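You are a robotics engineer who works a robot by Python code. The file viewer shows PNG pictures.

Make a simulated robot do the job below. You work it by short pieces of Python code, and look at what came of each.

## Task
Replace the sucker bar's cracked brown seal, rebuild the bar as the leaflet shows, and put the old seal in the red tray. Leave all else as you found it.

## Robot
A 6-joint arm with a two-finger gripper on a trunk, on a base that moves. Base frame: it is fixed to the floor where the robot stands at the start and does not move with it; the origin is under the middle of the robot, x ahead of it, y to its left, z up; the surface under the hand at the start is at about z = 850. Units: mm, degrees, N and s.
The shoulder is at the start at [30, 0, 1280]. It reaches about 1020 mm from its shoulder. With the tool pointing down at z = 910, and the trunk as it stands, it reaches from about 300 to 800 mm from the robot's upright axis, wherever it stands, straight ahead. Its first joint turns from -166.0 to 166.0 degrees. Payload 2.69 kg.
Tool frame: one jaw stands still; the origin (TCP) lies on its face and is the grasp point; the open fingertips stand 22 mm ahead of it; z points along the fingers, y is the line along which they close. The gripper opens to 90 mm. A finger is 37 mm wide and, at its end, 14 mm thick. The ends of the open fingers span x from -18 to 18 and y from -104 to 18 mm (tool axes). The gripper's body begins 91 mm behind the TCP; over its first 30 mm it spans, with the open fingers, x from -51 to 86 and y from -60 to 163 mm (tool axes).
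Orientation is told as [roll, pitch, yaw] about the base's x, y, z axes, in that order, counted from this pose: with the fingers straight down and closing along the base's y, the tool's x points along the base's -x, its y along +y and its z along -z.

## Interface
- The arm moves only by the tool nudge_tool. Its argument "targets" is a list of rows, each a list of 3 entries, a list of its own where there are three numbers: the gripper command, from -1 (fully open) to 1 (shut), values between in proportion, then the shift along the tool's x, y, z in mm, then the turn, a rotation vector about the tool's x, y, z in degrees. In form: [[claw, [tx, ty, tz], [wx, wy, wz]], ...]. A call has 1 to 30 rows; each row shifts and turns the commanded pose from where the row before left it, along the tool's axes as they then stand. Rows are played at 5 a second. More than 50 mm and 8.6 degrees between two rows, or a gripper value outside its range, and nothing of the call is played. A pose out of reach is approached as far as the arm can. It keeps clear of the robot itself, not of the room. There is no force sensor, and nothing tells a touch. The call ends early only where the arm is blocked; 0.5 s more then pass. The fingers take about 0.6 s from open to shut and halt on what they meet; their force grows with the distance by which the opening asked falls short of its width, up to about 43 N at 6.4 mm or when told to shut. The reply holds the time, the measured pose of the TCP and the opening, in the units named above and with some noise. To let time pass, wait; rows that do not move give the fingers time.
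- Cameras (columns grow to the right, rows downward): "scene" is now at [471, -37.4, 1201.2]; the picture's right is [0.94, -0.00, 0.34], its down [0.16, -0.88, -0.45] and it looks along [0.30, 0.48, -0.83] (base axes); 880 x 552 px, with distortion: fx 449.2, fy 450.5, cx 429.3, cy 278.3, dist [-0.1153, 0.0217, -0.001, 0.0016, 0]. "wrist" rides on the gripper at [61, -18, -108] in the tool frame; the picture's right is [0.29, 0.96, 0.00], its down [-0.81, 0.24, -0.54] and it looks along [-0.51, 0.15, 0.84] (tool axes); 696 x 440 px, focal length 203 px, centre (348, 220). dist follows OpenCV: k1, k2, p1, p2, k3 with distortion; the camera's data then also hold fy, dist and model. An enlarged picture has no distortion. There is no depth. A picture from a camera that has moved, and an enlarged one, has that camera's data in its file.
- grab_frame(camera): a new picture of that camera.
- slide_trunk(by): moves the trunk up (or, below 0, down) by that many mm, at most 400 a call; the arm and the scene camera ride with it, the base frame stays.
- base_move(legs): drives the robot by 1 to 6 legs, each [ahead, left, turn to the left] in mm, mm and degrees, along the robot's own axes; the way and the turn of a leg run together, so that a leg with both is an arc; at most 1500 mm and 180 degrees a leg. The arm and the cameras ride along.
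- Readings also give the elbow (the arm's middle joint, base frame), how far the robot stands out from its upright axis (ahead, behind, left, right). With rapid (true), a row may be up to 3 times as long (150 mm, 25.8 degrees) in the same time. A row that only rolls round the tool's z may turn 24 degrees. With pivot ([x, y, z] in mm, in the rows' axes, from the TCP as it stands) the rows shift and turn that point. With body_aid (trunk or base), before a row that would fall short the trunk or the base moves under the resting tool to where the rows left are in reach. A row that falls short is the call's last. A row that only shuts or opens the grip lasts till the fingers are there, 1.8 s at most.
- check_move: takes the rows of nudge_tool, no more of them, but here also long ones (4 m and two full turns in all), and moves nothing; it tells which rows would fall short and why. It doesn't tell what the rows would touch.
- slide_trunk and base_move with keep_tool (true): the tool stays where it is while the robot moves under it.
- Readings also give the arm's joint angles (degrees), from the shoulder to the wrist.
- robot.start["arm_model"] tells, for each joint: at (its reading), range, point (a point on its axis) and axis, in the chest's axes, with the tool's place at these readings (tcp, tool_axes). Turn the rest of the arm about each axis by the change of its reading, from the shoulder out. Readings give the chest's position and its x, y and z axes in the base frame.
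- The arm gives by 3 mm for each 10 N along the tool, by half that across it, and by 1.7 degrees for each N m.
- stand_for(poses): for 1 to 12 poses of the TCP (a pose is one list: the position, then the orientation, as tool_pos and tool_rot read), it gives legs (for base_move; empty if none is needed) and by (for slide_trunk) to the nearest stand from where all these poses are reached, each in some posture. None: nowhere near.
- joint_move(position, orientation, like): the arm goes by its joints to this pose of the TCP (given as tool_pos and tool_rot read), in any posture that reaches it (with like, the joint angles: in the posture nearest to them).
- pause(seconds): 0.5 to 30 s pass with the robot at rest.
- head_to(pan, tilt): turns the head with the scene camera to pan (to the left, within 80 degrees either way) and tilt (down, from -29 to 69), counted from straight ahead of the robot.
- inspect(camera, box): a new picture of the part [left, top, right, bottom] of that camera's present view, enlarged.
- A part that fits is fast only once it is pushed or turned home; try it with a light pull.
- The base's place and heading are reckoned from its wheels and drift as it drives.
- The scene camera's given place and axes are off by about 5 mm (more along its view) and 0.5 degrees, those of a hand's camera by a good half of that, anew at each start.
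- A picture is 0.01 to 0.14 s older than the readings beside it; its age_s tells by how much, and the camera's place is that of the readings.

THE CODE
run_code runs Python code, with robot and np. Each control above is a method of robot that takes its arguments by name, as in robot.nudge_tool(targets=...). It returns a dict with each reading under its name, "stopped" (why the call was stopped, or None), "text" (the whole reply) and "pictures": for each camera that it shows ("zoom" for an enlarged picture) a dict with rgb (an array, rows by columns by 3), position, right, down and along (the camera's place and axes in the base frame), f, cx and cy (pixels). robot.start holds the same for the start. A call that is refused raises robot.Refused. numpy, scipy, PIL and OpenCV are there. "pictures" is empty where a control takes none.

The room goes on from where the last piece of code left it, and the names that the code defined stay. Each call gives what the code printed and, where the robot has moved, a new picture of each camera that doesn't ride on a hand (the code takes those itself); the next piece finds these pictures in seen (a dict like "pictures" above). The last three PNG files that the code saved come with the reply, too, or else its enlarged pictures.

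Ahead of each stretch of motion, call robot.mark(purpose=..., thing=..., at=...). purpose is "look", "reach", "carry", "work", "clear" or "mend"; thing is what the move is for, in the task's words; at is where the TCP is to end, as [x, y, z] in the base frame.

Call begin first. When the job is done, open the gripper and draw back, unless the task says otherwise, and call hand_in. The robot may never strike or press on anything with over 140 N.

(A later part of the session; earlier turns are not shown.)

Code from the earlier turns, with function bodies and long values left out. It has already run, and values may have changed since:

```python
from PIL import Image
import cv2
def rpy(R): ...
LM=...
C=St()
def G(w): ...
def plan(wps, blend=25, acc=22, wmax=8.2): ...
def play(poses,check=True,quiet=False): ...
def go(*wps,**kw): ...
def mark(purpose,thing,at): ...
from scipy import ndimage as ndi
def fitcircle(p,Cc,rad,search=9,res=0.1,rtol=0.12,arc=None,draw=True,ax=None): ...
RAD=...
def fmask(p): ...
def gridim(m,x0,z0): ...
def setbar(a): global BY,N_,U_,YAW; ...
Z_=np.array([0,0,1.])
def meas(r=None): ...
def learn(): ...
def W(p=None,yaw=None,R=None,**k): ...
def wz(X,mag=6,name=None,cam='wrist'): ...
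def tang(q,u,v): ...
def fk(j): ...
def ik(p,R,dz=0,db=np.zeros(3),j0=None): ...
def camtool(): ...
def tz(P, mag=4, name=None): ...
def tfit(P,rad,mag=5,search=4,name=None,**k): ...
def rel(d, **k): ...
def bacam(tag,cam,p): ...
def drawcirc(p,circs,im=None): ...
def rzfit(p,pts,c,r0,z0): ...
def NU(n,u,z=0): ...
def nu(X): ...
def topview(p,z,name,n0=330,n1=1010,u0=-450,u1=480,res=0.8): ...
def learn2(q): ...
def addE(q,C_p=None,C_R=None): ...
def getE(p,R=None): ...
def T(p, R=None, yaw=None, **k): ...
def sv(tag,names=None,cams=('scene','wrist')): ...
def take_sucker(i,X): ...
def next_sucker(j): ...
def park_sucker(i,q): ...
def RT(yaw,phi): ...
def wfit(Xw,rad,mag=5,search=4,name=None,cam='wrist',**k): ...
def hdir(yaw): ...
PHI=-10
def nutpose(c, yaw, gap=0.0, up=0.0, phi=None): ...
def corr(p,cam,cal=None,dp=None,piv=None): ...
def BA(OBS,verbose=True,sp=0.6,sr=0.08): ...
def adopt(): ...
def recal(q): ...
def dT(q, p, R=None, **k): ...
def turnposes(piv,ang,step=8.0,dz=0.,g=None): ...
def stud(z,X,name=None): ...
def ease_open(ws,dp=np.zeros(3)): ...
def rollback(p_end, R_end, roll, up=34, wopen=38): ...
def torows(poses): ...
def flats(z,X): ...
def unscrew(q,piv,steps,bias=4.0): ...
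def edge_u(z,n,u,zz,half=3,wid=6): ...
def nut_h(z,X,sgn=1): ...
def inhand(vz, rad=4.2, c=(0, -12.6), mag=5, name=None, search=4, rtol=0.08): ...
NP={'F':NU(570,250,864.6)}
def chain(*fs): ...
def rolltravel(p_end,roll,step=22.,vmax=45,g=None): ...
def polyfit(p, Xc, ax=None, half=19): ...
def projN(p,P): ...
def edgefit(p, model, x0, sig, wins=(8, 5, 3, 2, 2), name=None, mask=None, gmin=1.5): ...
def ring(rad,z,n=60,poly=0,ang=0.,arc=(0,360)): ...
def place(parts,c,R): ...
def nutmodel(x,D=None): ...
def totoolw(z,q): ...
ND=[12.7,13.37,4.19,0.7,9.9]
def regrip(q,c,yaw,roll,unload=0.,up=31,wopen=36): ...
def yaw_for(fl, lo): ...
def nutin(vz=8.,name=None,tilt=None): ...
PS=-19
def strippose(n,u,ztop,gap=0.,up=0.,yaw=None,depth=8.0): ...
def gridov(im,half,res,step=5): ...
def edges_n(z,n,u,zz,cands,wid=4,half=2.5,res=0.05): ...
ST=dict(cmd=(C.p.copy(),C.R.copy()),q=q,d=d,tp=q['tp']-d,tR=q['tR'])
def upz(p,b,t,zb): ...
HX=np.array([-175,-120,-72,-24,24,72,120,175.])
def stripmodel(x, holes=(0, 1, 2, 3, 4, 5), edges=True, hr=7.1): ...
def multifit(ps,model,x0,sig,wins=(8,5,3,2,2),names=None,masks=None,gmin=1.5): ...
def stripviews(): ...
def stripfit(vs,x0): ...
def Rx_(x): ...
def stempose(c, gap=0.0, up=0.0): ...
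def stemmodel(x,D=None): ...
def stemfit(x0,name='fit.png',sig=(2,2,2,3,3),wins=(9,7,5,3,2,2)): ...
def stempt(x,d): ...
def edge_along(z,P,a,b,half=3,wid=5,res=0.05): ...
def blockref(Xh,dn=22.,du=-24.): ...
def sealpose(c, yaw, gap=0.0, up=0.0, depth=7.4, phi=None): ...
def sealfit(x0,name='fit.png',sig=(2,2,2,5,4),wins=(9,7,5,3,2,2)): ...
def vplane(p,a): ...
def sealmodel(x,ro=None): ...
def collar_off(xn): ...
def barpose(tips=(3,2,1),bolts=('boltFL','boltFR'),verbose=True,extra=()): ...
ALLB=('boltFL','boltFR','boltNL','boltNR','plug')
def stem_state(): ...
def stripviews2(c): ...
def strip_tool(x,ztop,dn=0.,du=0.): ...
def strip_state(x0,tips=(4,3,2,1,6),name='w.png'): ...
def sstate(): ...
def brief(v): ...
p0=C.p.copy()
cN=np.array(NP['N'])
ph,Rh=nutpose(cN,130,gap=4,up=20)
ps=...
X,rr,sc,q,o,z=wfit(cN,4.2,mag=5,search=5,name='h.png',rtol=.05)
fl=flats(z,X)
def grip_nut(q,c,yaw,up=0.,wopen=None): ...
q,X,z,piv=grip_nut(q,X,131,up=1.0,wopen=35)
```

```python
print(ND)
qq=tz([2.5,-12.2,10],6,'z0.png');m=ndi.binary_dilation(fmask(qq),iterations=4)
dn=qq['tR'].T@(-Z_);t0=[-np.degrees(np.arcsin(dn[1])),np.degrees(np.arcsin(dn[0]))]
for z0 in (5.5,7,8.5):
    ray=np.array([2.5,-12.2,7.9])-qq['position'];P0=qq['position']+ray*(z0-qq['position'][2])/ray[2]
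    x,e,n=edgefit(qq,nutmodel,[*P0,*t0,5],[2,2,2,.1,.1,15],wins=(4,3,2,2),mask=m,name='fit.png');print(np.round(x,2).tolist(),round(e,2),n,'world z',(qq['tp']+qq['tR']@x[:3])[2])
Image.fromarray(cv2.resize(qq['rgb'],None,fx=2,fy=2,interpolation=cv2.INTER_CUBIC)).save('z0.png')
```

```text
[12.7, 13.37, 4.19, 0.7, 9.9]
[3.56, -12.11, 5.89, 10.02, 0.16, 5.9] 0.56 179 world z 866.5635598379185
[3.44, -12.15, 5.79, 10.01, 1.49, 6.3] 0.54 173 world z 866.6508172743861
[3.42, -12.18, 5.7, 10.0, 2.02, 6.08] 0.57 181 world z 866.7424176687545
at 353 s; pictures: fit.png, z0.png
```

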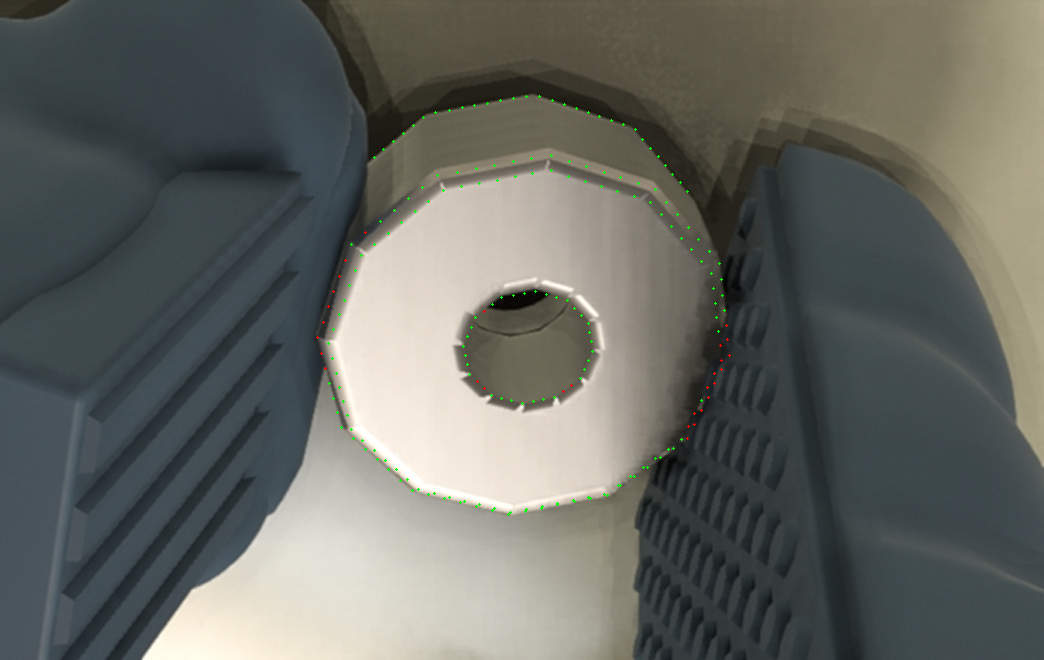

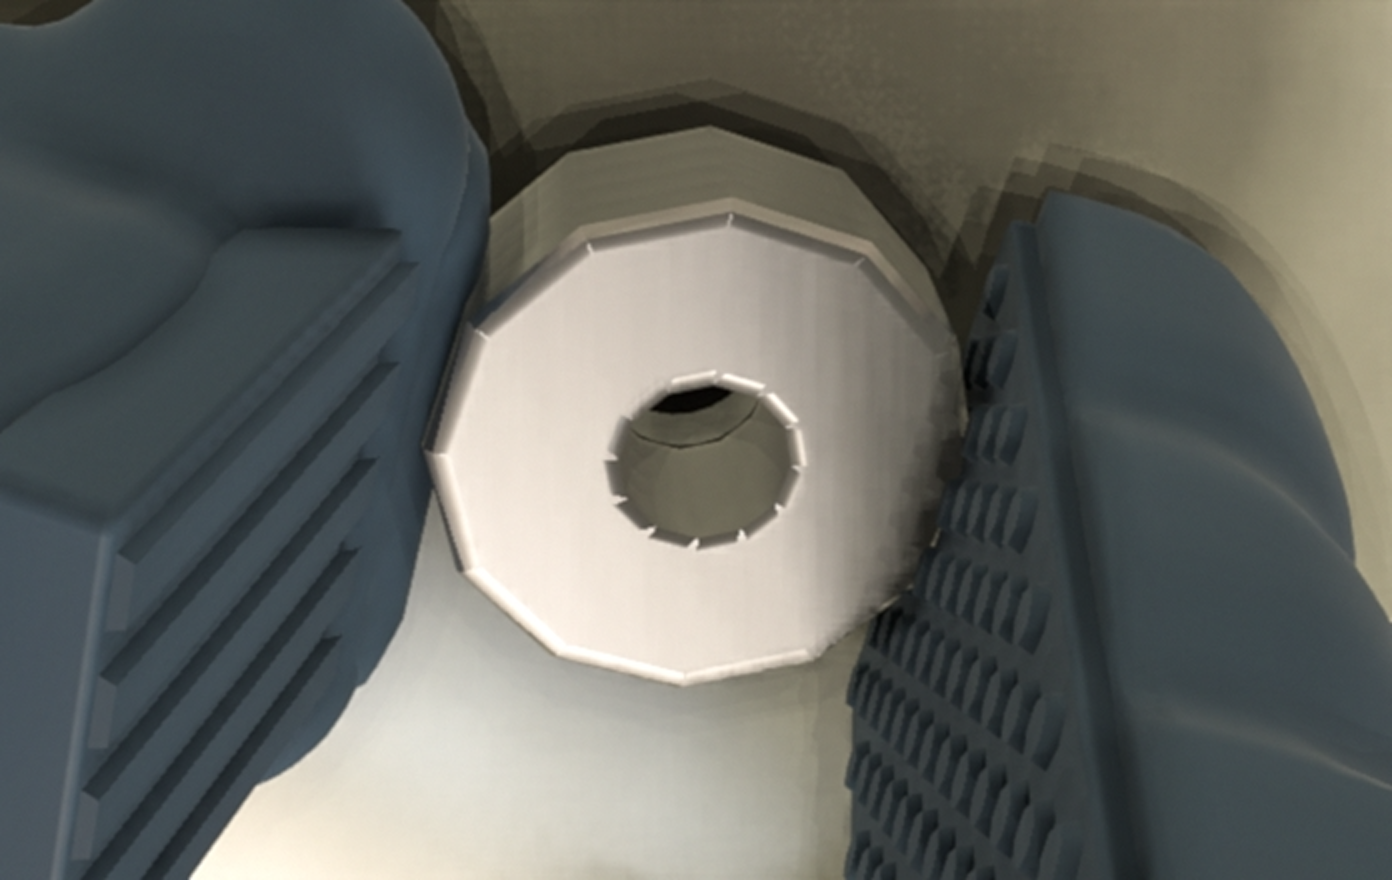

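```python
vn=np.array([3.0,-12.2,6.8])
SN=NU(508.1,-206.4,0);SF=NU(507.9,143.4,0)
Rn=RT(170,PHI);ph=SN+Z_*949.5-Rn@vn
mark('carry','nut',SN+Z_*938-Rn@vn)
ps=plan([dict(p=C.p+Z_*55,v=25,b=25),T(ph+Z_*14+(N_*20-U_*28),R=Rn,v=30,b=20),T(ph+Z_*9,R=Rn,v=20,b=6),T(ph,R=Rn,v=6)],acc=16)
print([np.round(nu(p[0]+p[1]@vn)).tolist() for p in ps])
play(ps)
xn,qn=nutin(vz=7.);addE(qn)
d=barpose(tips=(6,4,3),bolts=ALLB)
Image.fromarray(robot.grab_frame(camera='wrist')['pictures']['wrist']['rgb']).resize((1392,880)).save('w.png')
print(nu(qn['tp']+qn['tR']@xn[:3]-d))
```

```text
[[572.0, -301.0, 878.0], [571.0, -301.0, 902.0], [567.0, -294.0, 921.0], [560.0, -283.0, 931.0], [551.0, -269.0, 940.0], [542.0, -256.0, 949.0], [533.0, -242.0, 957.0], [522.0, -227.0, 960.0], [512.0, -212.0, 958.0], [508.0, -207.0, 953.0], [508.0, -207.0, 948.0]]
t=355.6 pos=[543.6 -11.4 956.3] rot=[9.8, -0.1, 169.6] w=25.3 dpos=[ 0.   3.7 -0.2] drot=[0.02, 0.29, -0.23] j=[10.1, 13.7, 0.0, 128.9, -16.0, 38.6, -166.8] stop=None
nut in hand [  3.4 -12.7   5.8   4.9   1.1   3.8] level would be [10.   0.2] res 0.64 160
landmark offset [-0.2  0.3  0.1] 1
[ 509.9 -203.9  948.1]
at 356 s; pictures: scene, fit.png, w.png
```

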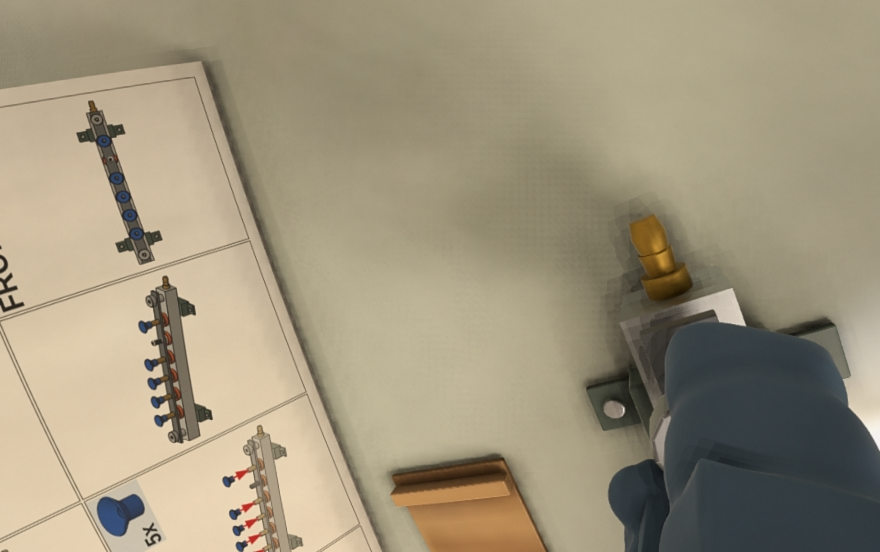

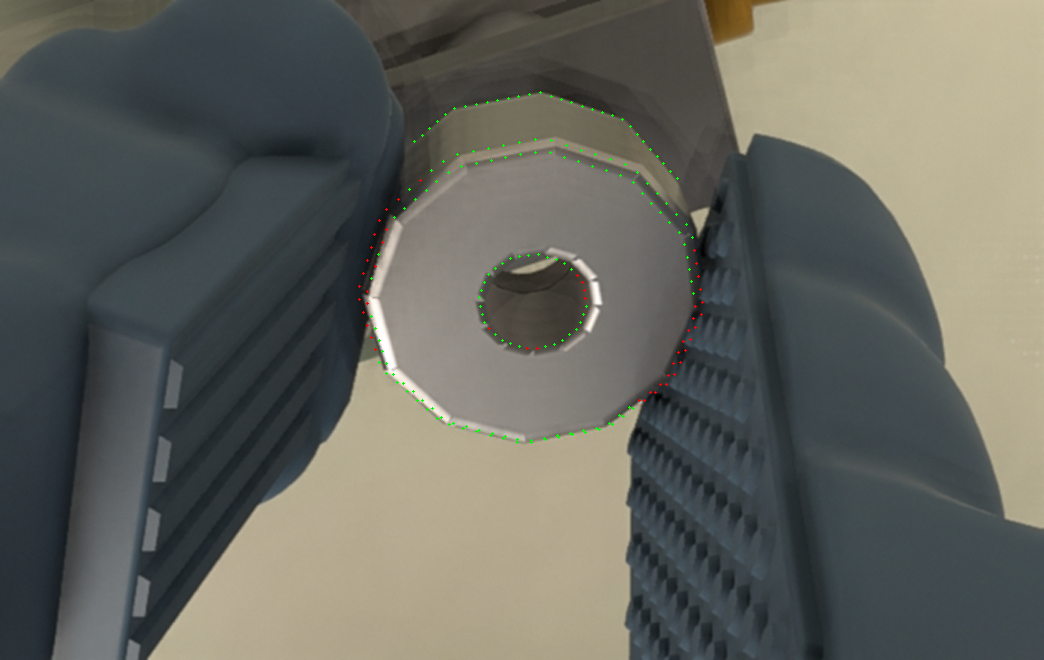

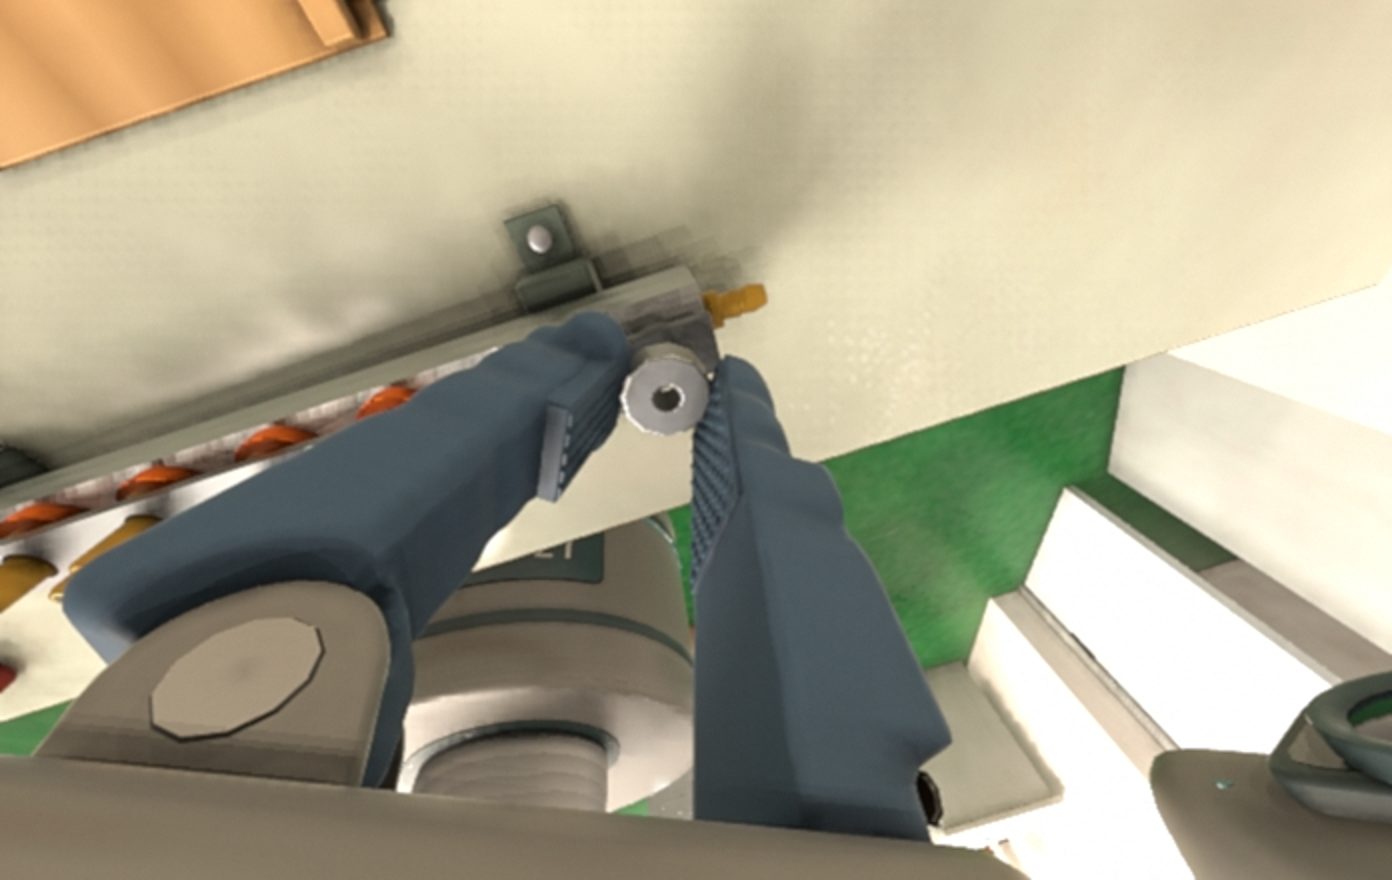

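```python
def nstate(S,v,name='z0.png'):
    d=barpose(tips=(6,4,3,2,1),bolts=ALLB,verbose=False);q=tz([3,-12,12],3.5,name)
    c=q['tp']+q['tR']@v-d
    print('nut top',nu(c),'off',nu(S-c)[:2],'lag',nu(q['tp']-d-C.p),'d',nu(d),'rpy',rpy(q['tR']));return c,q,d
c,q,d=nstate(SN,vn)
off=(SN-c)*[1,1,0]
go(dict(p=C.p+off*0.95+Z_*(946.2-c[2]),v=3))
c,q,d=nstate(SN,vn)
```

```text
nut top [ 509.2 -204.2  947.2] off [-1.1 -2.2] lag [ 1.4  3.  -0.5] d [-0.2  0.3  0.1] rpy [ 10.   -0.2 169.6]
t=356.2 pos=[542.8 -15.8 955.8] rot=[9.7, -0.1, 169.6] w=25.3 dpos=[-0.6  1.6  0.3] drot=[0.12, 0.27, -0.23] j=[10.6, 13.7, 0.0, 128.9, -15.9, 38.5, -167.3] stop=None
nut top [ 507.2 -207.5  947. ] off [0.9 1.1] lag [0.5 1.7 0.2] d [-1.   1.6  0.2] rpy [  9.8  -0.3 169.6]
at 356 s; pictures: scene, z0.png
```

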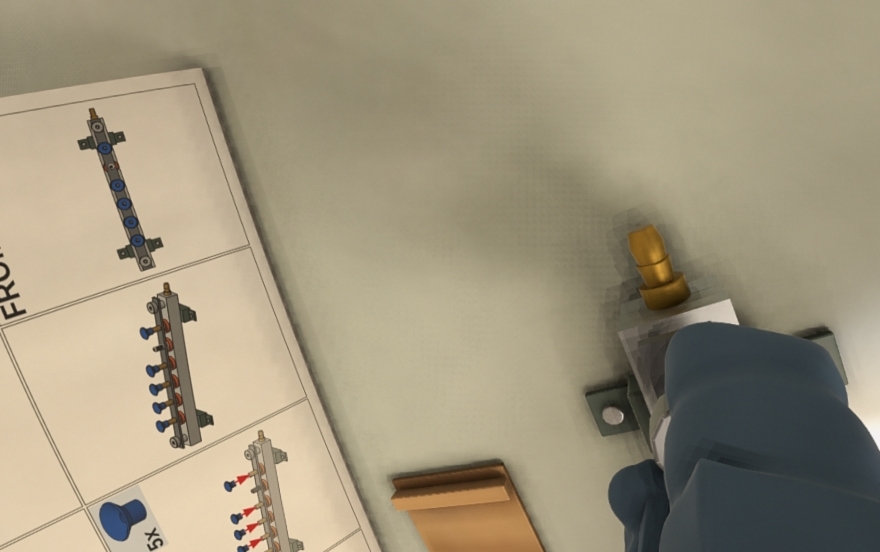

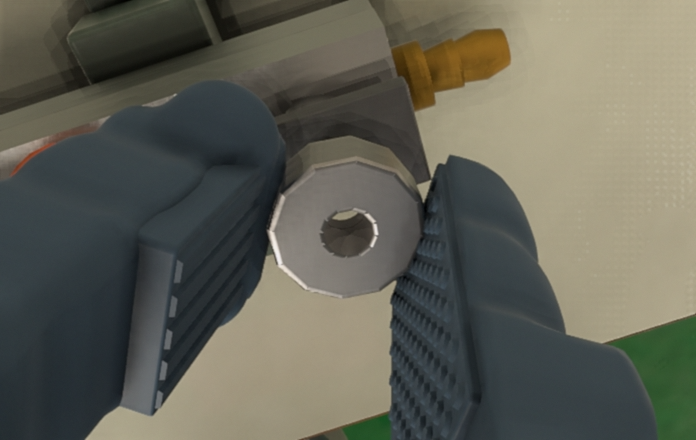

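```python
print(HX)
# strip's half length from the in-hand pictures
v3=ST['vs'][3];x_=ST['x'];R_=Rx_(x_)
def endmodel(y):
    ys=np.arange(-9,9.1,.5);P=np.c_[y[0]+0*ys,ys,0*ys];Tn=np.c_[0*ys,1+0*ys,0*ys]
    return P@R_.T+x_[:3],Tn@R_.T
print(edgefit(v3,endmodel,[-190.],[5],wins=(14,8,4,2,2),name='e.png'))
def cornermodel(sgn,Lh):
    def m(y):
        ys=np.arange(-10,10.1,.5);us=np.arange(1,24,.7)
        A=[NU(508.05+a,-32.1+sgn*Lh,918.3) for a in ys]+[NU(508.05+10.8,-32.1+sgn*(Lh-a),918.3) for a in us]
        Tn=[N_]*len(ys)+[U_]*len(us)
        return np.array(A)+y,np.array(Tn)
    return m
z=wz(NU(512,-215,918.3),6)
for Lh in (189,190):
    y,e,n=edgefit(z,cornermodel(-1,Lh),d*0,[1,1,.3],wins=(9,6,4,2,2),name='fit.png');print(Lh,nu(y),e,n)
```

```text
[-175. -120.  -72.  -24.   24.   72.  120.  175.]
(array([-195.1]), 0.010571362739975403, 37)
189 [ 0.8  0.4 -0. ] 0.25618510968250635 42
190 [ 0.8  0.2 -0. ] 0.2761165777699665 46
at 356 s; pictures: e.png, fit.png
```

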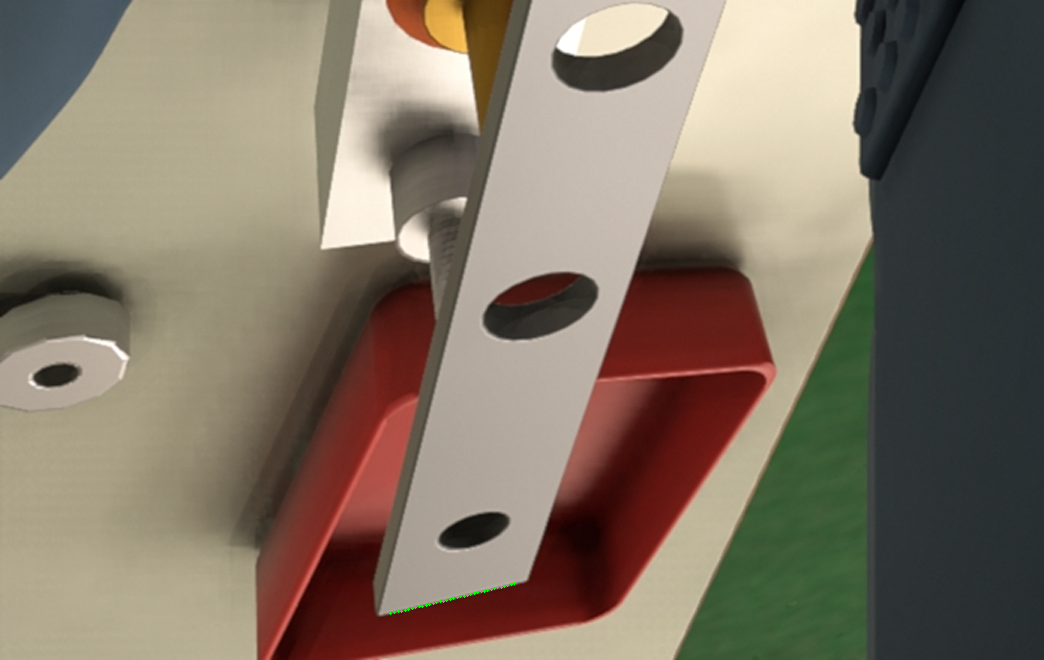

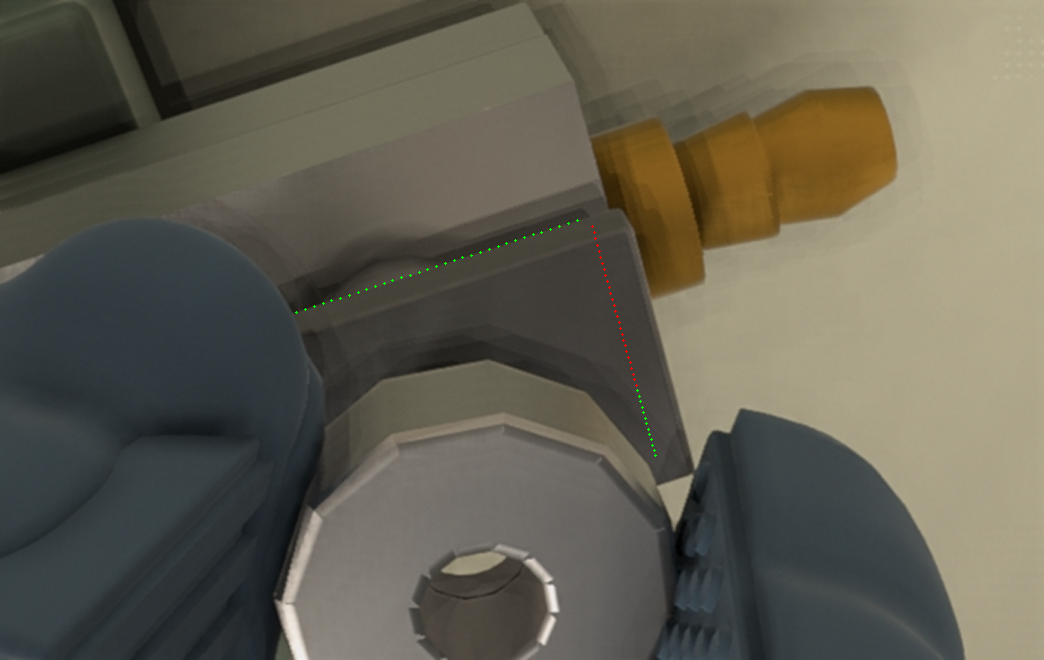

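```python
def cornermodel(sgn,Lh=195.1):
    def m(y):
        ys=np.arange(-10,10.1,.5);us=np.arange(1,30,.7);u2=np.arange(.5,3.5,.3)
        A=[NU(508.05+a,-32.1+sgn*Lh,918.3) for a in ys]+[NU(508.05+10.8,-32.1+sgn*(Lh-a),918.3) for a in us]+[NU(508.05+11,-32.1+sgn*(Lh-a),914.3) for a in us]+[NU(508.05-10.9,-32.1+sgn*(Lh-a),918.3) for a in u2]
        Tn=[N_]*len(ys)+[U_]*(2*len(us)+len(u2))
        return np.array(A)+y,np.array(Tn)
    return m
y,e,n=edgefit(z,cornermodel(-1),d,[1,1,.5],wins=(6,4,3,2,2),name='fit.png');print(nu(y),e,n)
print('nut by strip',nu(q['tp']+q['tR']@vn-y))
```

```text
[-0.9  2.5  0.2] 0.7658766708244602 124
nut by strip [ 507.1 -208.4  946.9]
at 356 s; pictures: fit.png
```

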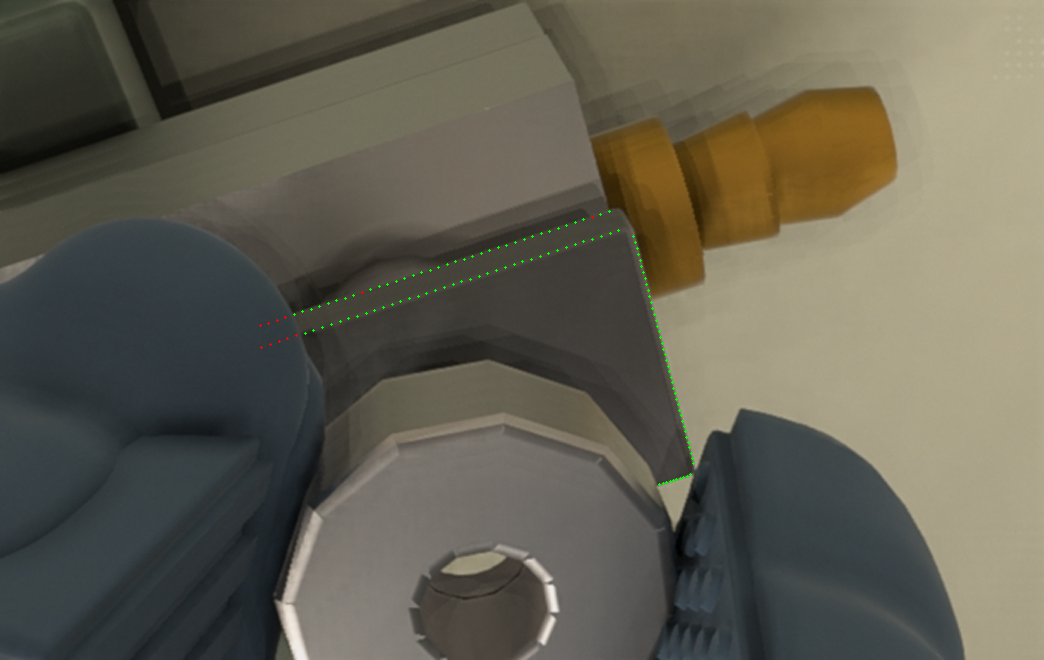

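```python
go(dict(p=C.p+N_*0.9+U_*1.2-Z_*0.8,v=2,b=0.4),dict(p=C.p+N_*0.9+U_*1.2-Z_*5,v=2.5))
c,q,d=nstate(SN,vn)
z=wz(NU(512,-215,918.3),6);y,e,n=edgefit(z,cornermodel(-1),d,[1,1,.5],wins=(6,4,3,2,2),name='fit.png');print('nut by strip',nu(q['tp']+q['tR']@vn-y),e)
```

```text
t=357.4 pos=[543.5 -12.9 950.9] rot=[9.8, 0.0, 169.6] w=25.3 dpos=[-0.2  3.   0.4] drot=[0.01, 0.19, -0.23] j=[10.4, 14.2, 0.0, 129.2, -16.2, 37.8, -166.7] stop=None
nut top [ 508.1 -206.2  942.5] off [ 0.  -0.2] lag [0.4 1.9 0.8] d [0.3 0.9 0. ] rpy [  9.8  -0.2 169.7]
nut by strip [ 505.7 -207.4  936.5] 0.7710994412989994
at 357 s; pictures: scene, z0.png, fit.png
```

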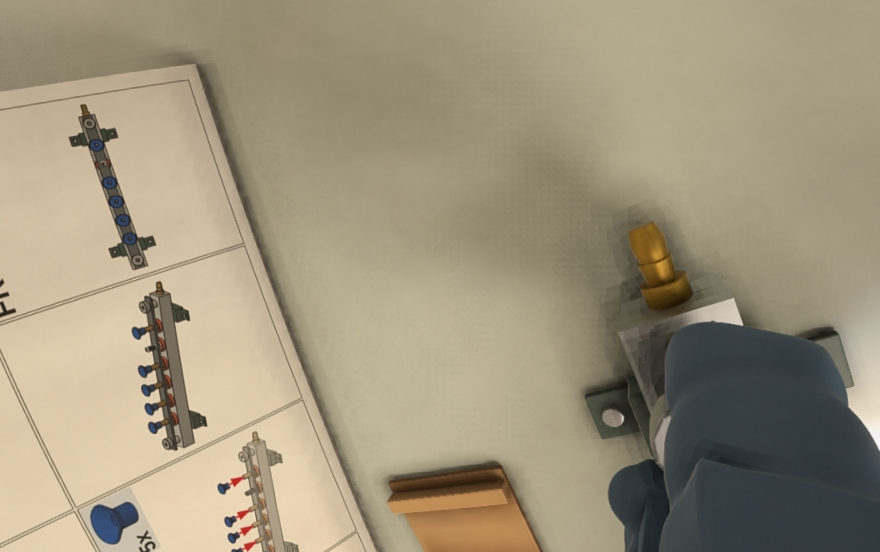

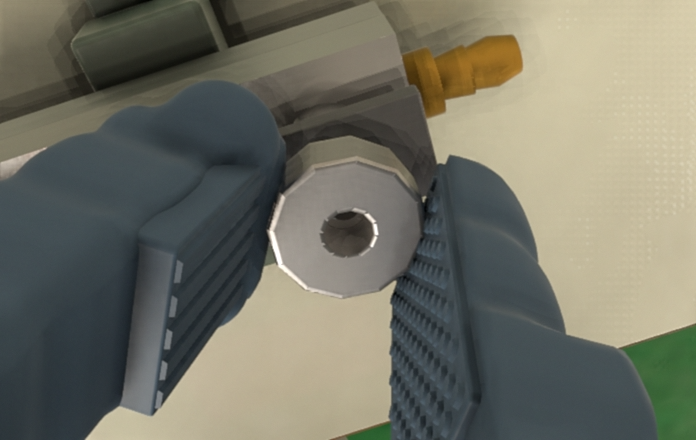

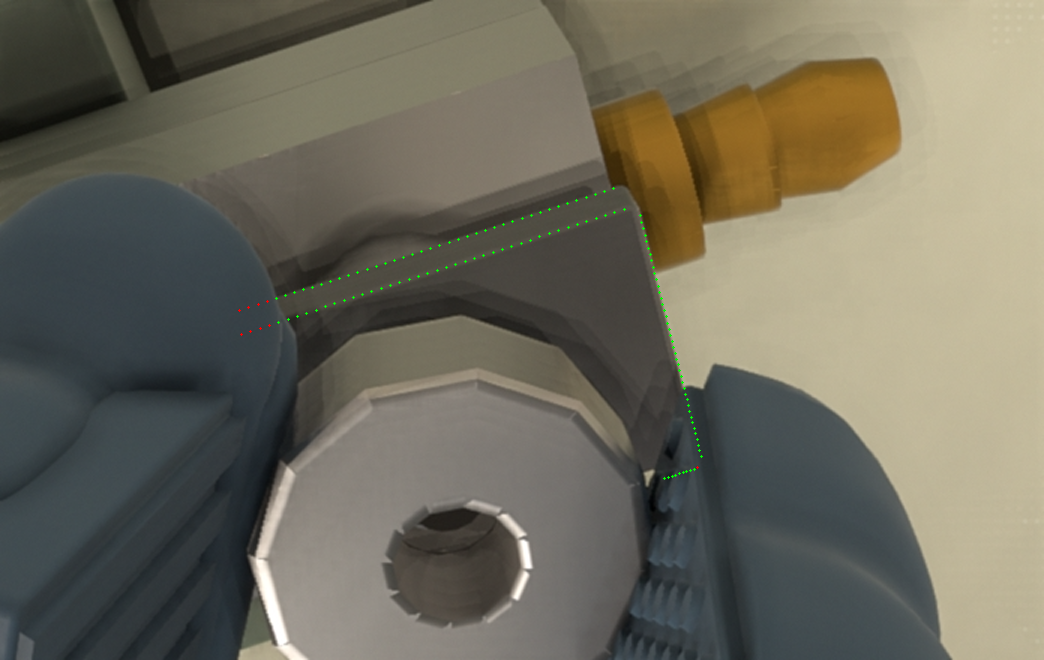

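```python
go(dict(p=C.p-Z_*6,v=3))
c,q,d=nstate(SN,vn)
z=wz(c+d,6,'z1.png');stud(z,c+d);
```

```text
t=358.1 pos=[543.1 -14.6 946.9] rot=[9.8, -0.1, 169.6] w=24.9 dpos=[-0.6  1.3  2.4] drot=[0.02, 0.29, -0.23] j=[10.3, 14.9, 0.0, 129.2, -16.5, 37.3, -166.4] stop=None
nut top [ 507.8 -206.2  938.1] off [ 0.3 -0.2] lag [0.2 1.8 2.4] d [ 0.   0.6 -1. ] rpy [  9.9  -0.3 169.6]
stud depth 1.72 r 2.76 sc 1.52 side 1.49
at 358 s; pictures: scene, z0.png, z1.png
```

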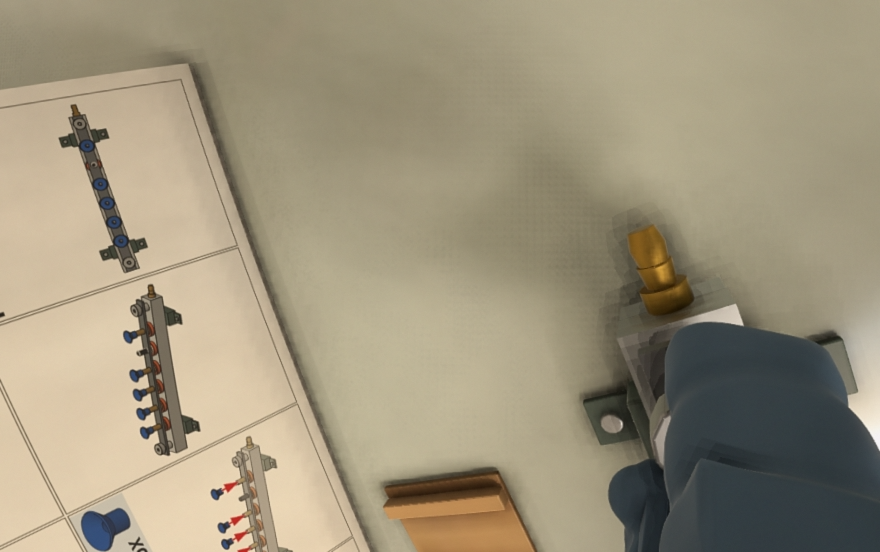

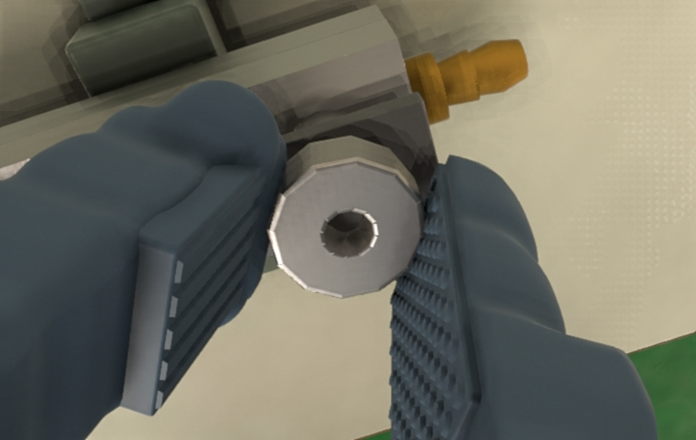

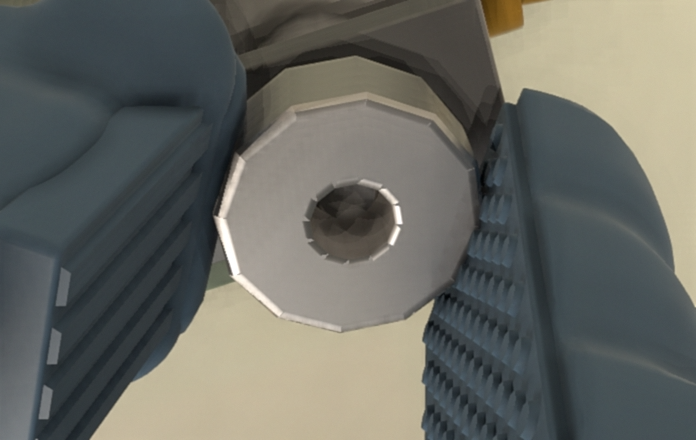

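```python
piv=C.p+C.R@vn
ps=turnposes(piv,-297,step=8.3,dz=-1.25)
mark('work','nut',ps[-1][0])
play(ps)
c,q,d=nstate(SN,vn)
z=wz(c+d,6,'z1.png');X,rr,o,sc=fitcircle(z,c+d,4.2,search=3,rtol=.08);print('tool',q['tR'].T@(X-q['tp']),'flats',flats(z,X));stud(z,X);
```

```text
t=366.1 pos=[554.9 -13.6 944.6] rot=[9.7, 0.3, -127.4] w=24.9 dpos=[-0.6  1.2  1.3] drot=[0.13, -0.01, -0.23] j=[13.6, 12.2, 0.0, 133.5, -8.5, 25.5, 121.5] stop=None
nut top [ 507.6 -206.4  936. ] off [0.5 0. ] lag [-0.2  1.6  1.4] d [-1.6 -0.2 -0.5] rpy [   9.6    0.2 -127.5]
tool [  3.2 -12.2   6.8] flats 17.0
stud depth 3.81 r 2.14 sc 1.63 side -0.50
at 366 s; pictures: scene, z0.png, z1.png
```

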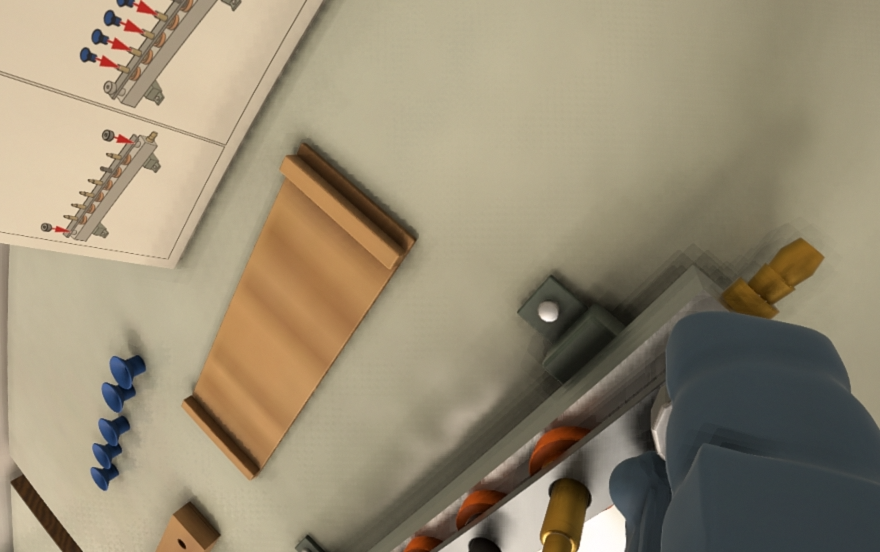

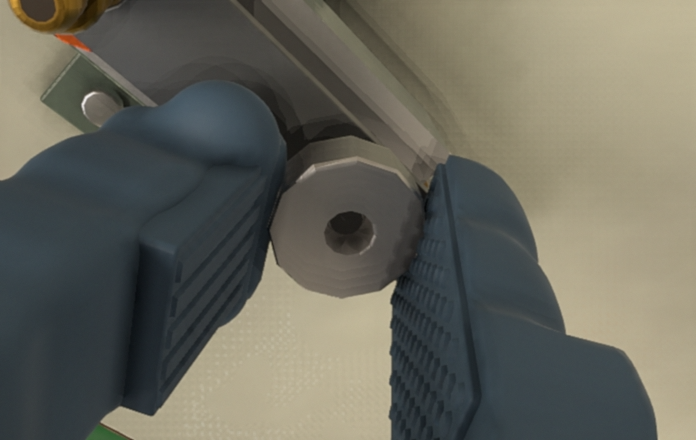

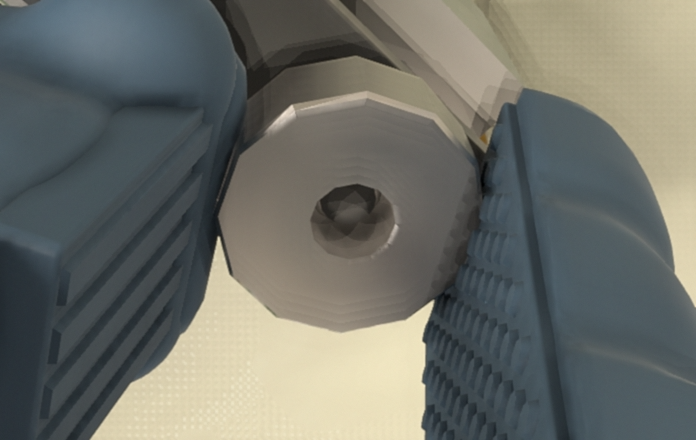

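```python
cz=936.6
q,X,z,fl=regrip(q,SN+Z_*cz,167,-294.5,unload=1.0)
yw=yaw_for(fl,143);print(yw)
```

```text
hover [ 507.8 -205.4  936.6] 4.64 2.72 tool err [-0.9 -0.1  3.4] flats 17.0
stud depth 4.61 r 2.73 sc 1.59 side 0.31
167.0
at 371 s; pictures: scene, h.png
```

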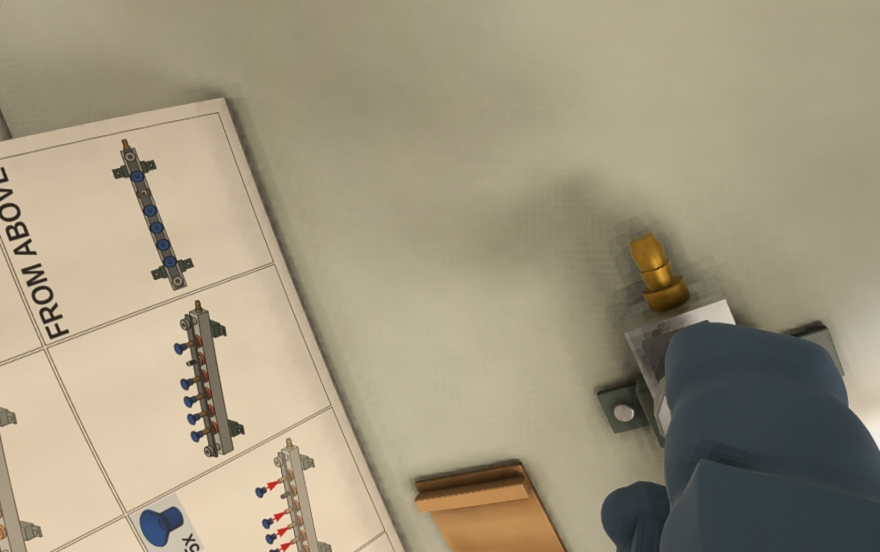

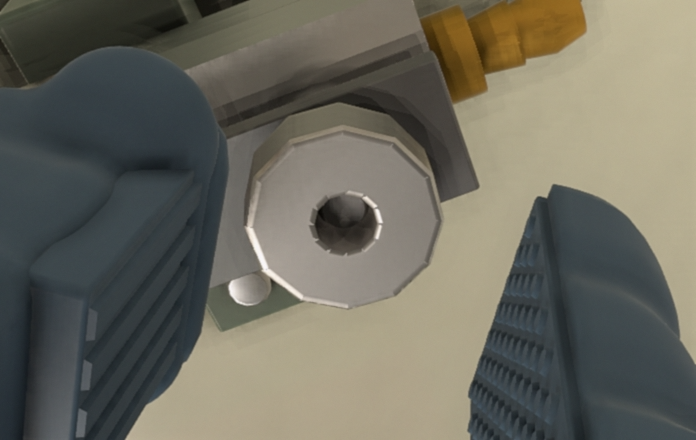

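```python
TN=[297]
def stroke(q,X,yw,ye,S,name='z1.png',dzk=1.5/360,up=0.5):
    q,X,z,piv=grip_nut(q,X,yw,up=up)
    v0=q['tR'].T@(X-q['tp']);f0=flats(z,X);y0=rpy(q['tR'])[2];x0,_=nutin(vz=7.)
    ang=ye-yw;ps=turnposes(piv,ang,step=8.3,dz=ang*dzk)
    mark('work','nut',ps[-1][0]);play(ps)
    c,q,d=nstate(S,v0)
    z=wz(c+d,6,name);X,rr,o,sc=fitcircle(z,c+d,4.2,search=3,rtol=.08);f1=flats(z,X);y1=rpy(q['tR'])[2]
    print('tool',q['tR'].T@(X-q['tp']),'flats',f0,f1,'slip (mod 30)',round(((f1-f0)-(y1-y0)+15)%30-15,1),'yaw lag',round((y1-rpy(C.R)[2]+180)%360-180,2));stud(z,X)
    return q,c
q,c=stroke(q,X,167,-128,SN);TN.append(295)
```

```text
before closing [  0.8 -14.    6.4] want [ -0.  -13.5   7.9] 2.77
t=373.2 pos=[545.  -15.9 943.9] rot=[10.2, -0.3, 166.6] w=26.9 dpos=[-1.4  0.2  0.7] drot=[-0.34, 0.45, -0.2] j=[10.2, 15.4, 0.0, 128.7, -16.8, 37.9, -163.1] stop=None
held [ 508.4 -205.8  936.6] 4.67 2.74 tool [  0.5 -13.2   6.8] [545.3 -14.8 945.7]
nut in hand [  1.1 -13.4   5.7   5.9   1.3  -2.4] level would be [10.3  0.4] res 0.55 178
t=381.2 pos=[557.4 -12.5 942.8] rot=[9.3, -0.4, -128.2] w=26.9 dpos=[-1.3 -0.1  0.8] drot=[-0.08, 0.65, 0.0] j=[12.9, 12.8, 0.0, 132.8, -9.8, 26.3, 124.1] stop=None
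nut top [ 507.3 -206.4  935.2] off [ 0.8 -0. ] lag [-1.6  1.   2.2] d [-0.   0.1  0.2] rpy [   9.4   -0.4 -128.1]
tool [  0.7 -13.1   6.9] flats 17.0 22.0 slip (mod 30) -0.2 yaw lag 0.07
stud depth 3.20 r 2.45 sc 1.73 side 0.31
at 381 s; pictures: scene, fit.png, z0.png, z1.png
```

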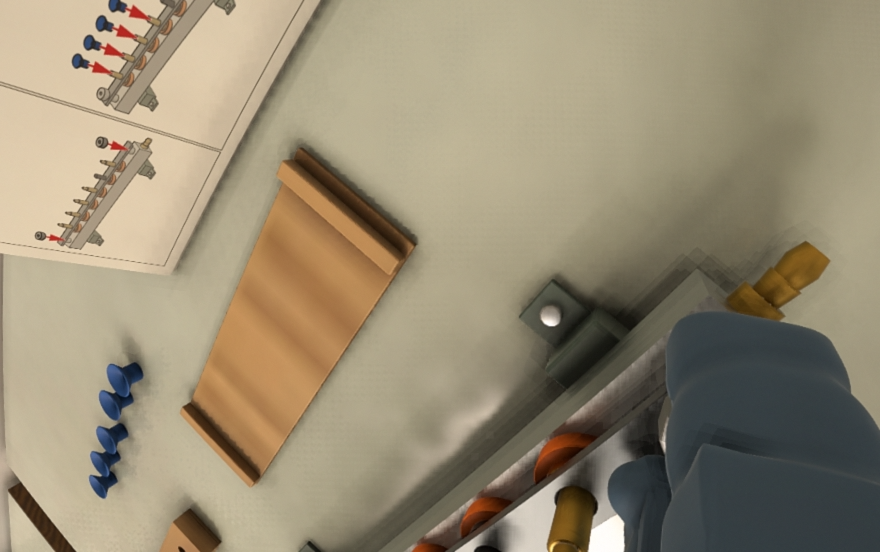

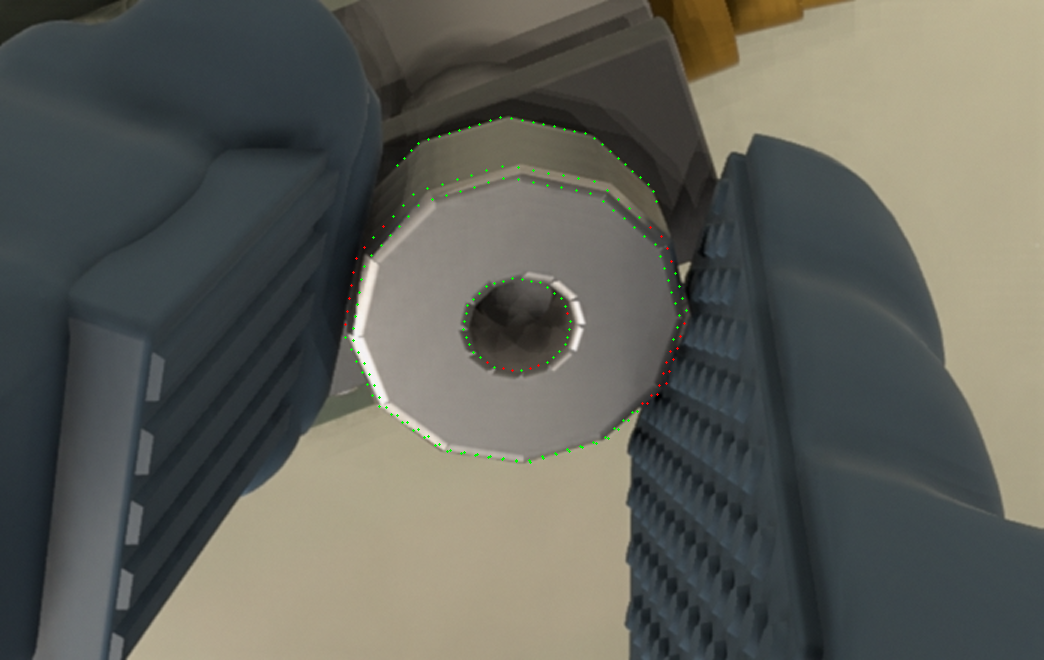

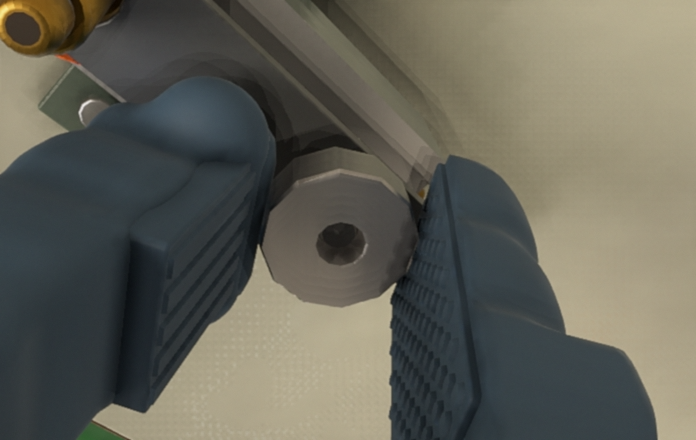

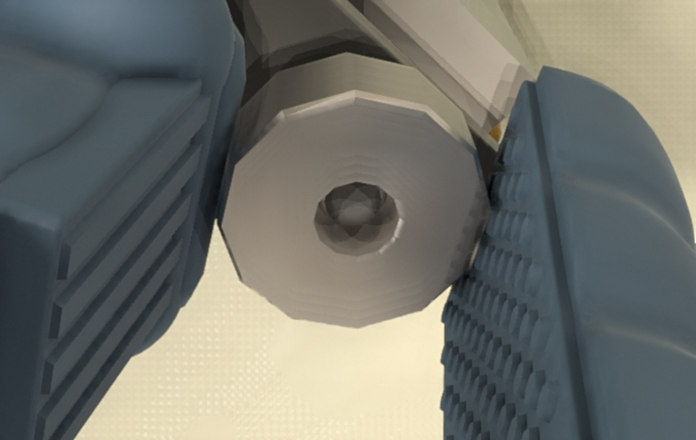

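```python
cz=935.3
q,X,z,fl=regrip(q,SN+Z_*cz,170.5,-298.5,unload=0.5)
assert abs((fl-22+15)%30-15)<4
q,c=stroke(q,X,170.5,-128,SN);TN.append(298.5)
```

```text
hover [ 507.4 -205.4  935.3] 4.68 2.64 tool err [-1.  -0.2 -0.4] flats 23.0
stud depth 4.49 r 2.32 sc 1.72 side 1.13
before closing [  0.2 -14.4   8.1] want [  0.  -13.5   7.9] 2.62
t=388.8 pos=[544.8 -15.1 945.4] rot=[9.9, 0.1, 170.7] w=25.4 dpos=[-2.5  0.6  1.5] drot=[-0.14, 0.05, -0.06] j=[10.3, 15.0, 0.0, 129.3, -17.0, 36.6, -166.8] stop=None
held [ 506.7 -205.4  935.3] 4.7 2.59 tool [ -0.  -12.6   8.4] [544.9 -14.5 945.7]
nut in hand [  1.2 -12.5   6.3   8.5  -0.8  -2.3] level would be [10.  -0.1] res 0.59 166
t=397.0 pos=[556.4 -10.6 943.3] rot=[9.5, -0.1, -128.0] w=24.7 dpos=[-1.4  1.   0.6] drot=[-0.02, 0.34, -0.26] j=[13.0, 12.6, 0.0, 133.1, -9.2, 25.9, 123.3] stop=None
nut top [ 507.4 -206.3  934.1] off [ 0.7 -0.1] lag [-1.   0.9  1.7] d [-2.  -0.7  1.7] rpy [   9.4    0.  -128.1]
tool [ -0.1 -12.1   8.4] flats 24.0 29.0 slip (mod 30) 3.7 yaw lag -0.31
stud depth 2.69 r 2.81 sc 1.52 side 0.03
at 397 s; pictures: scene, fit.png, z0.png, z1.png
```

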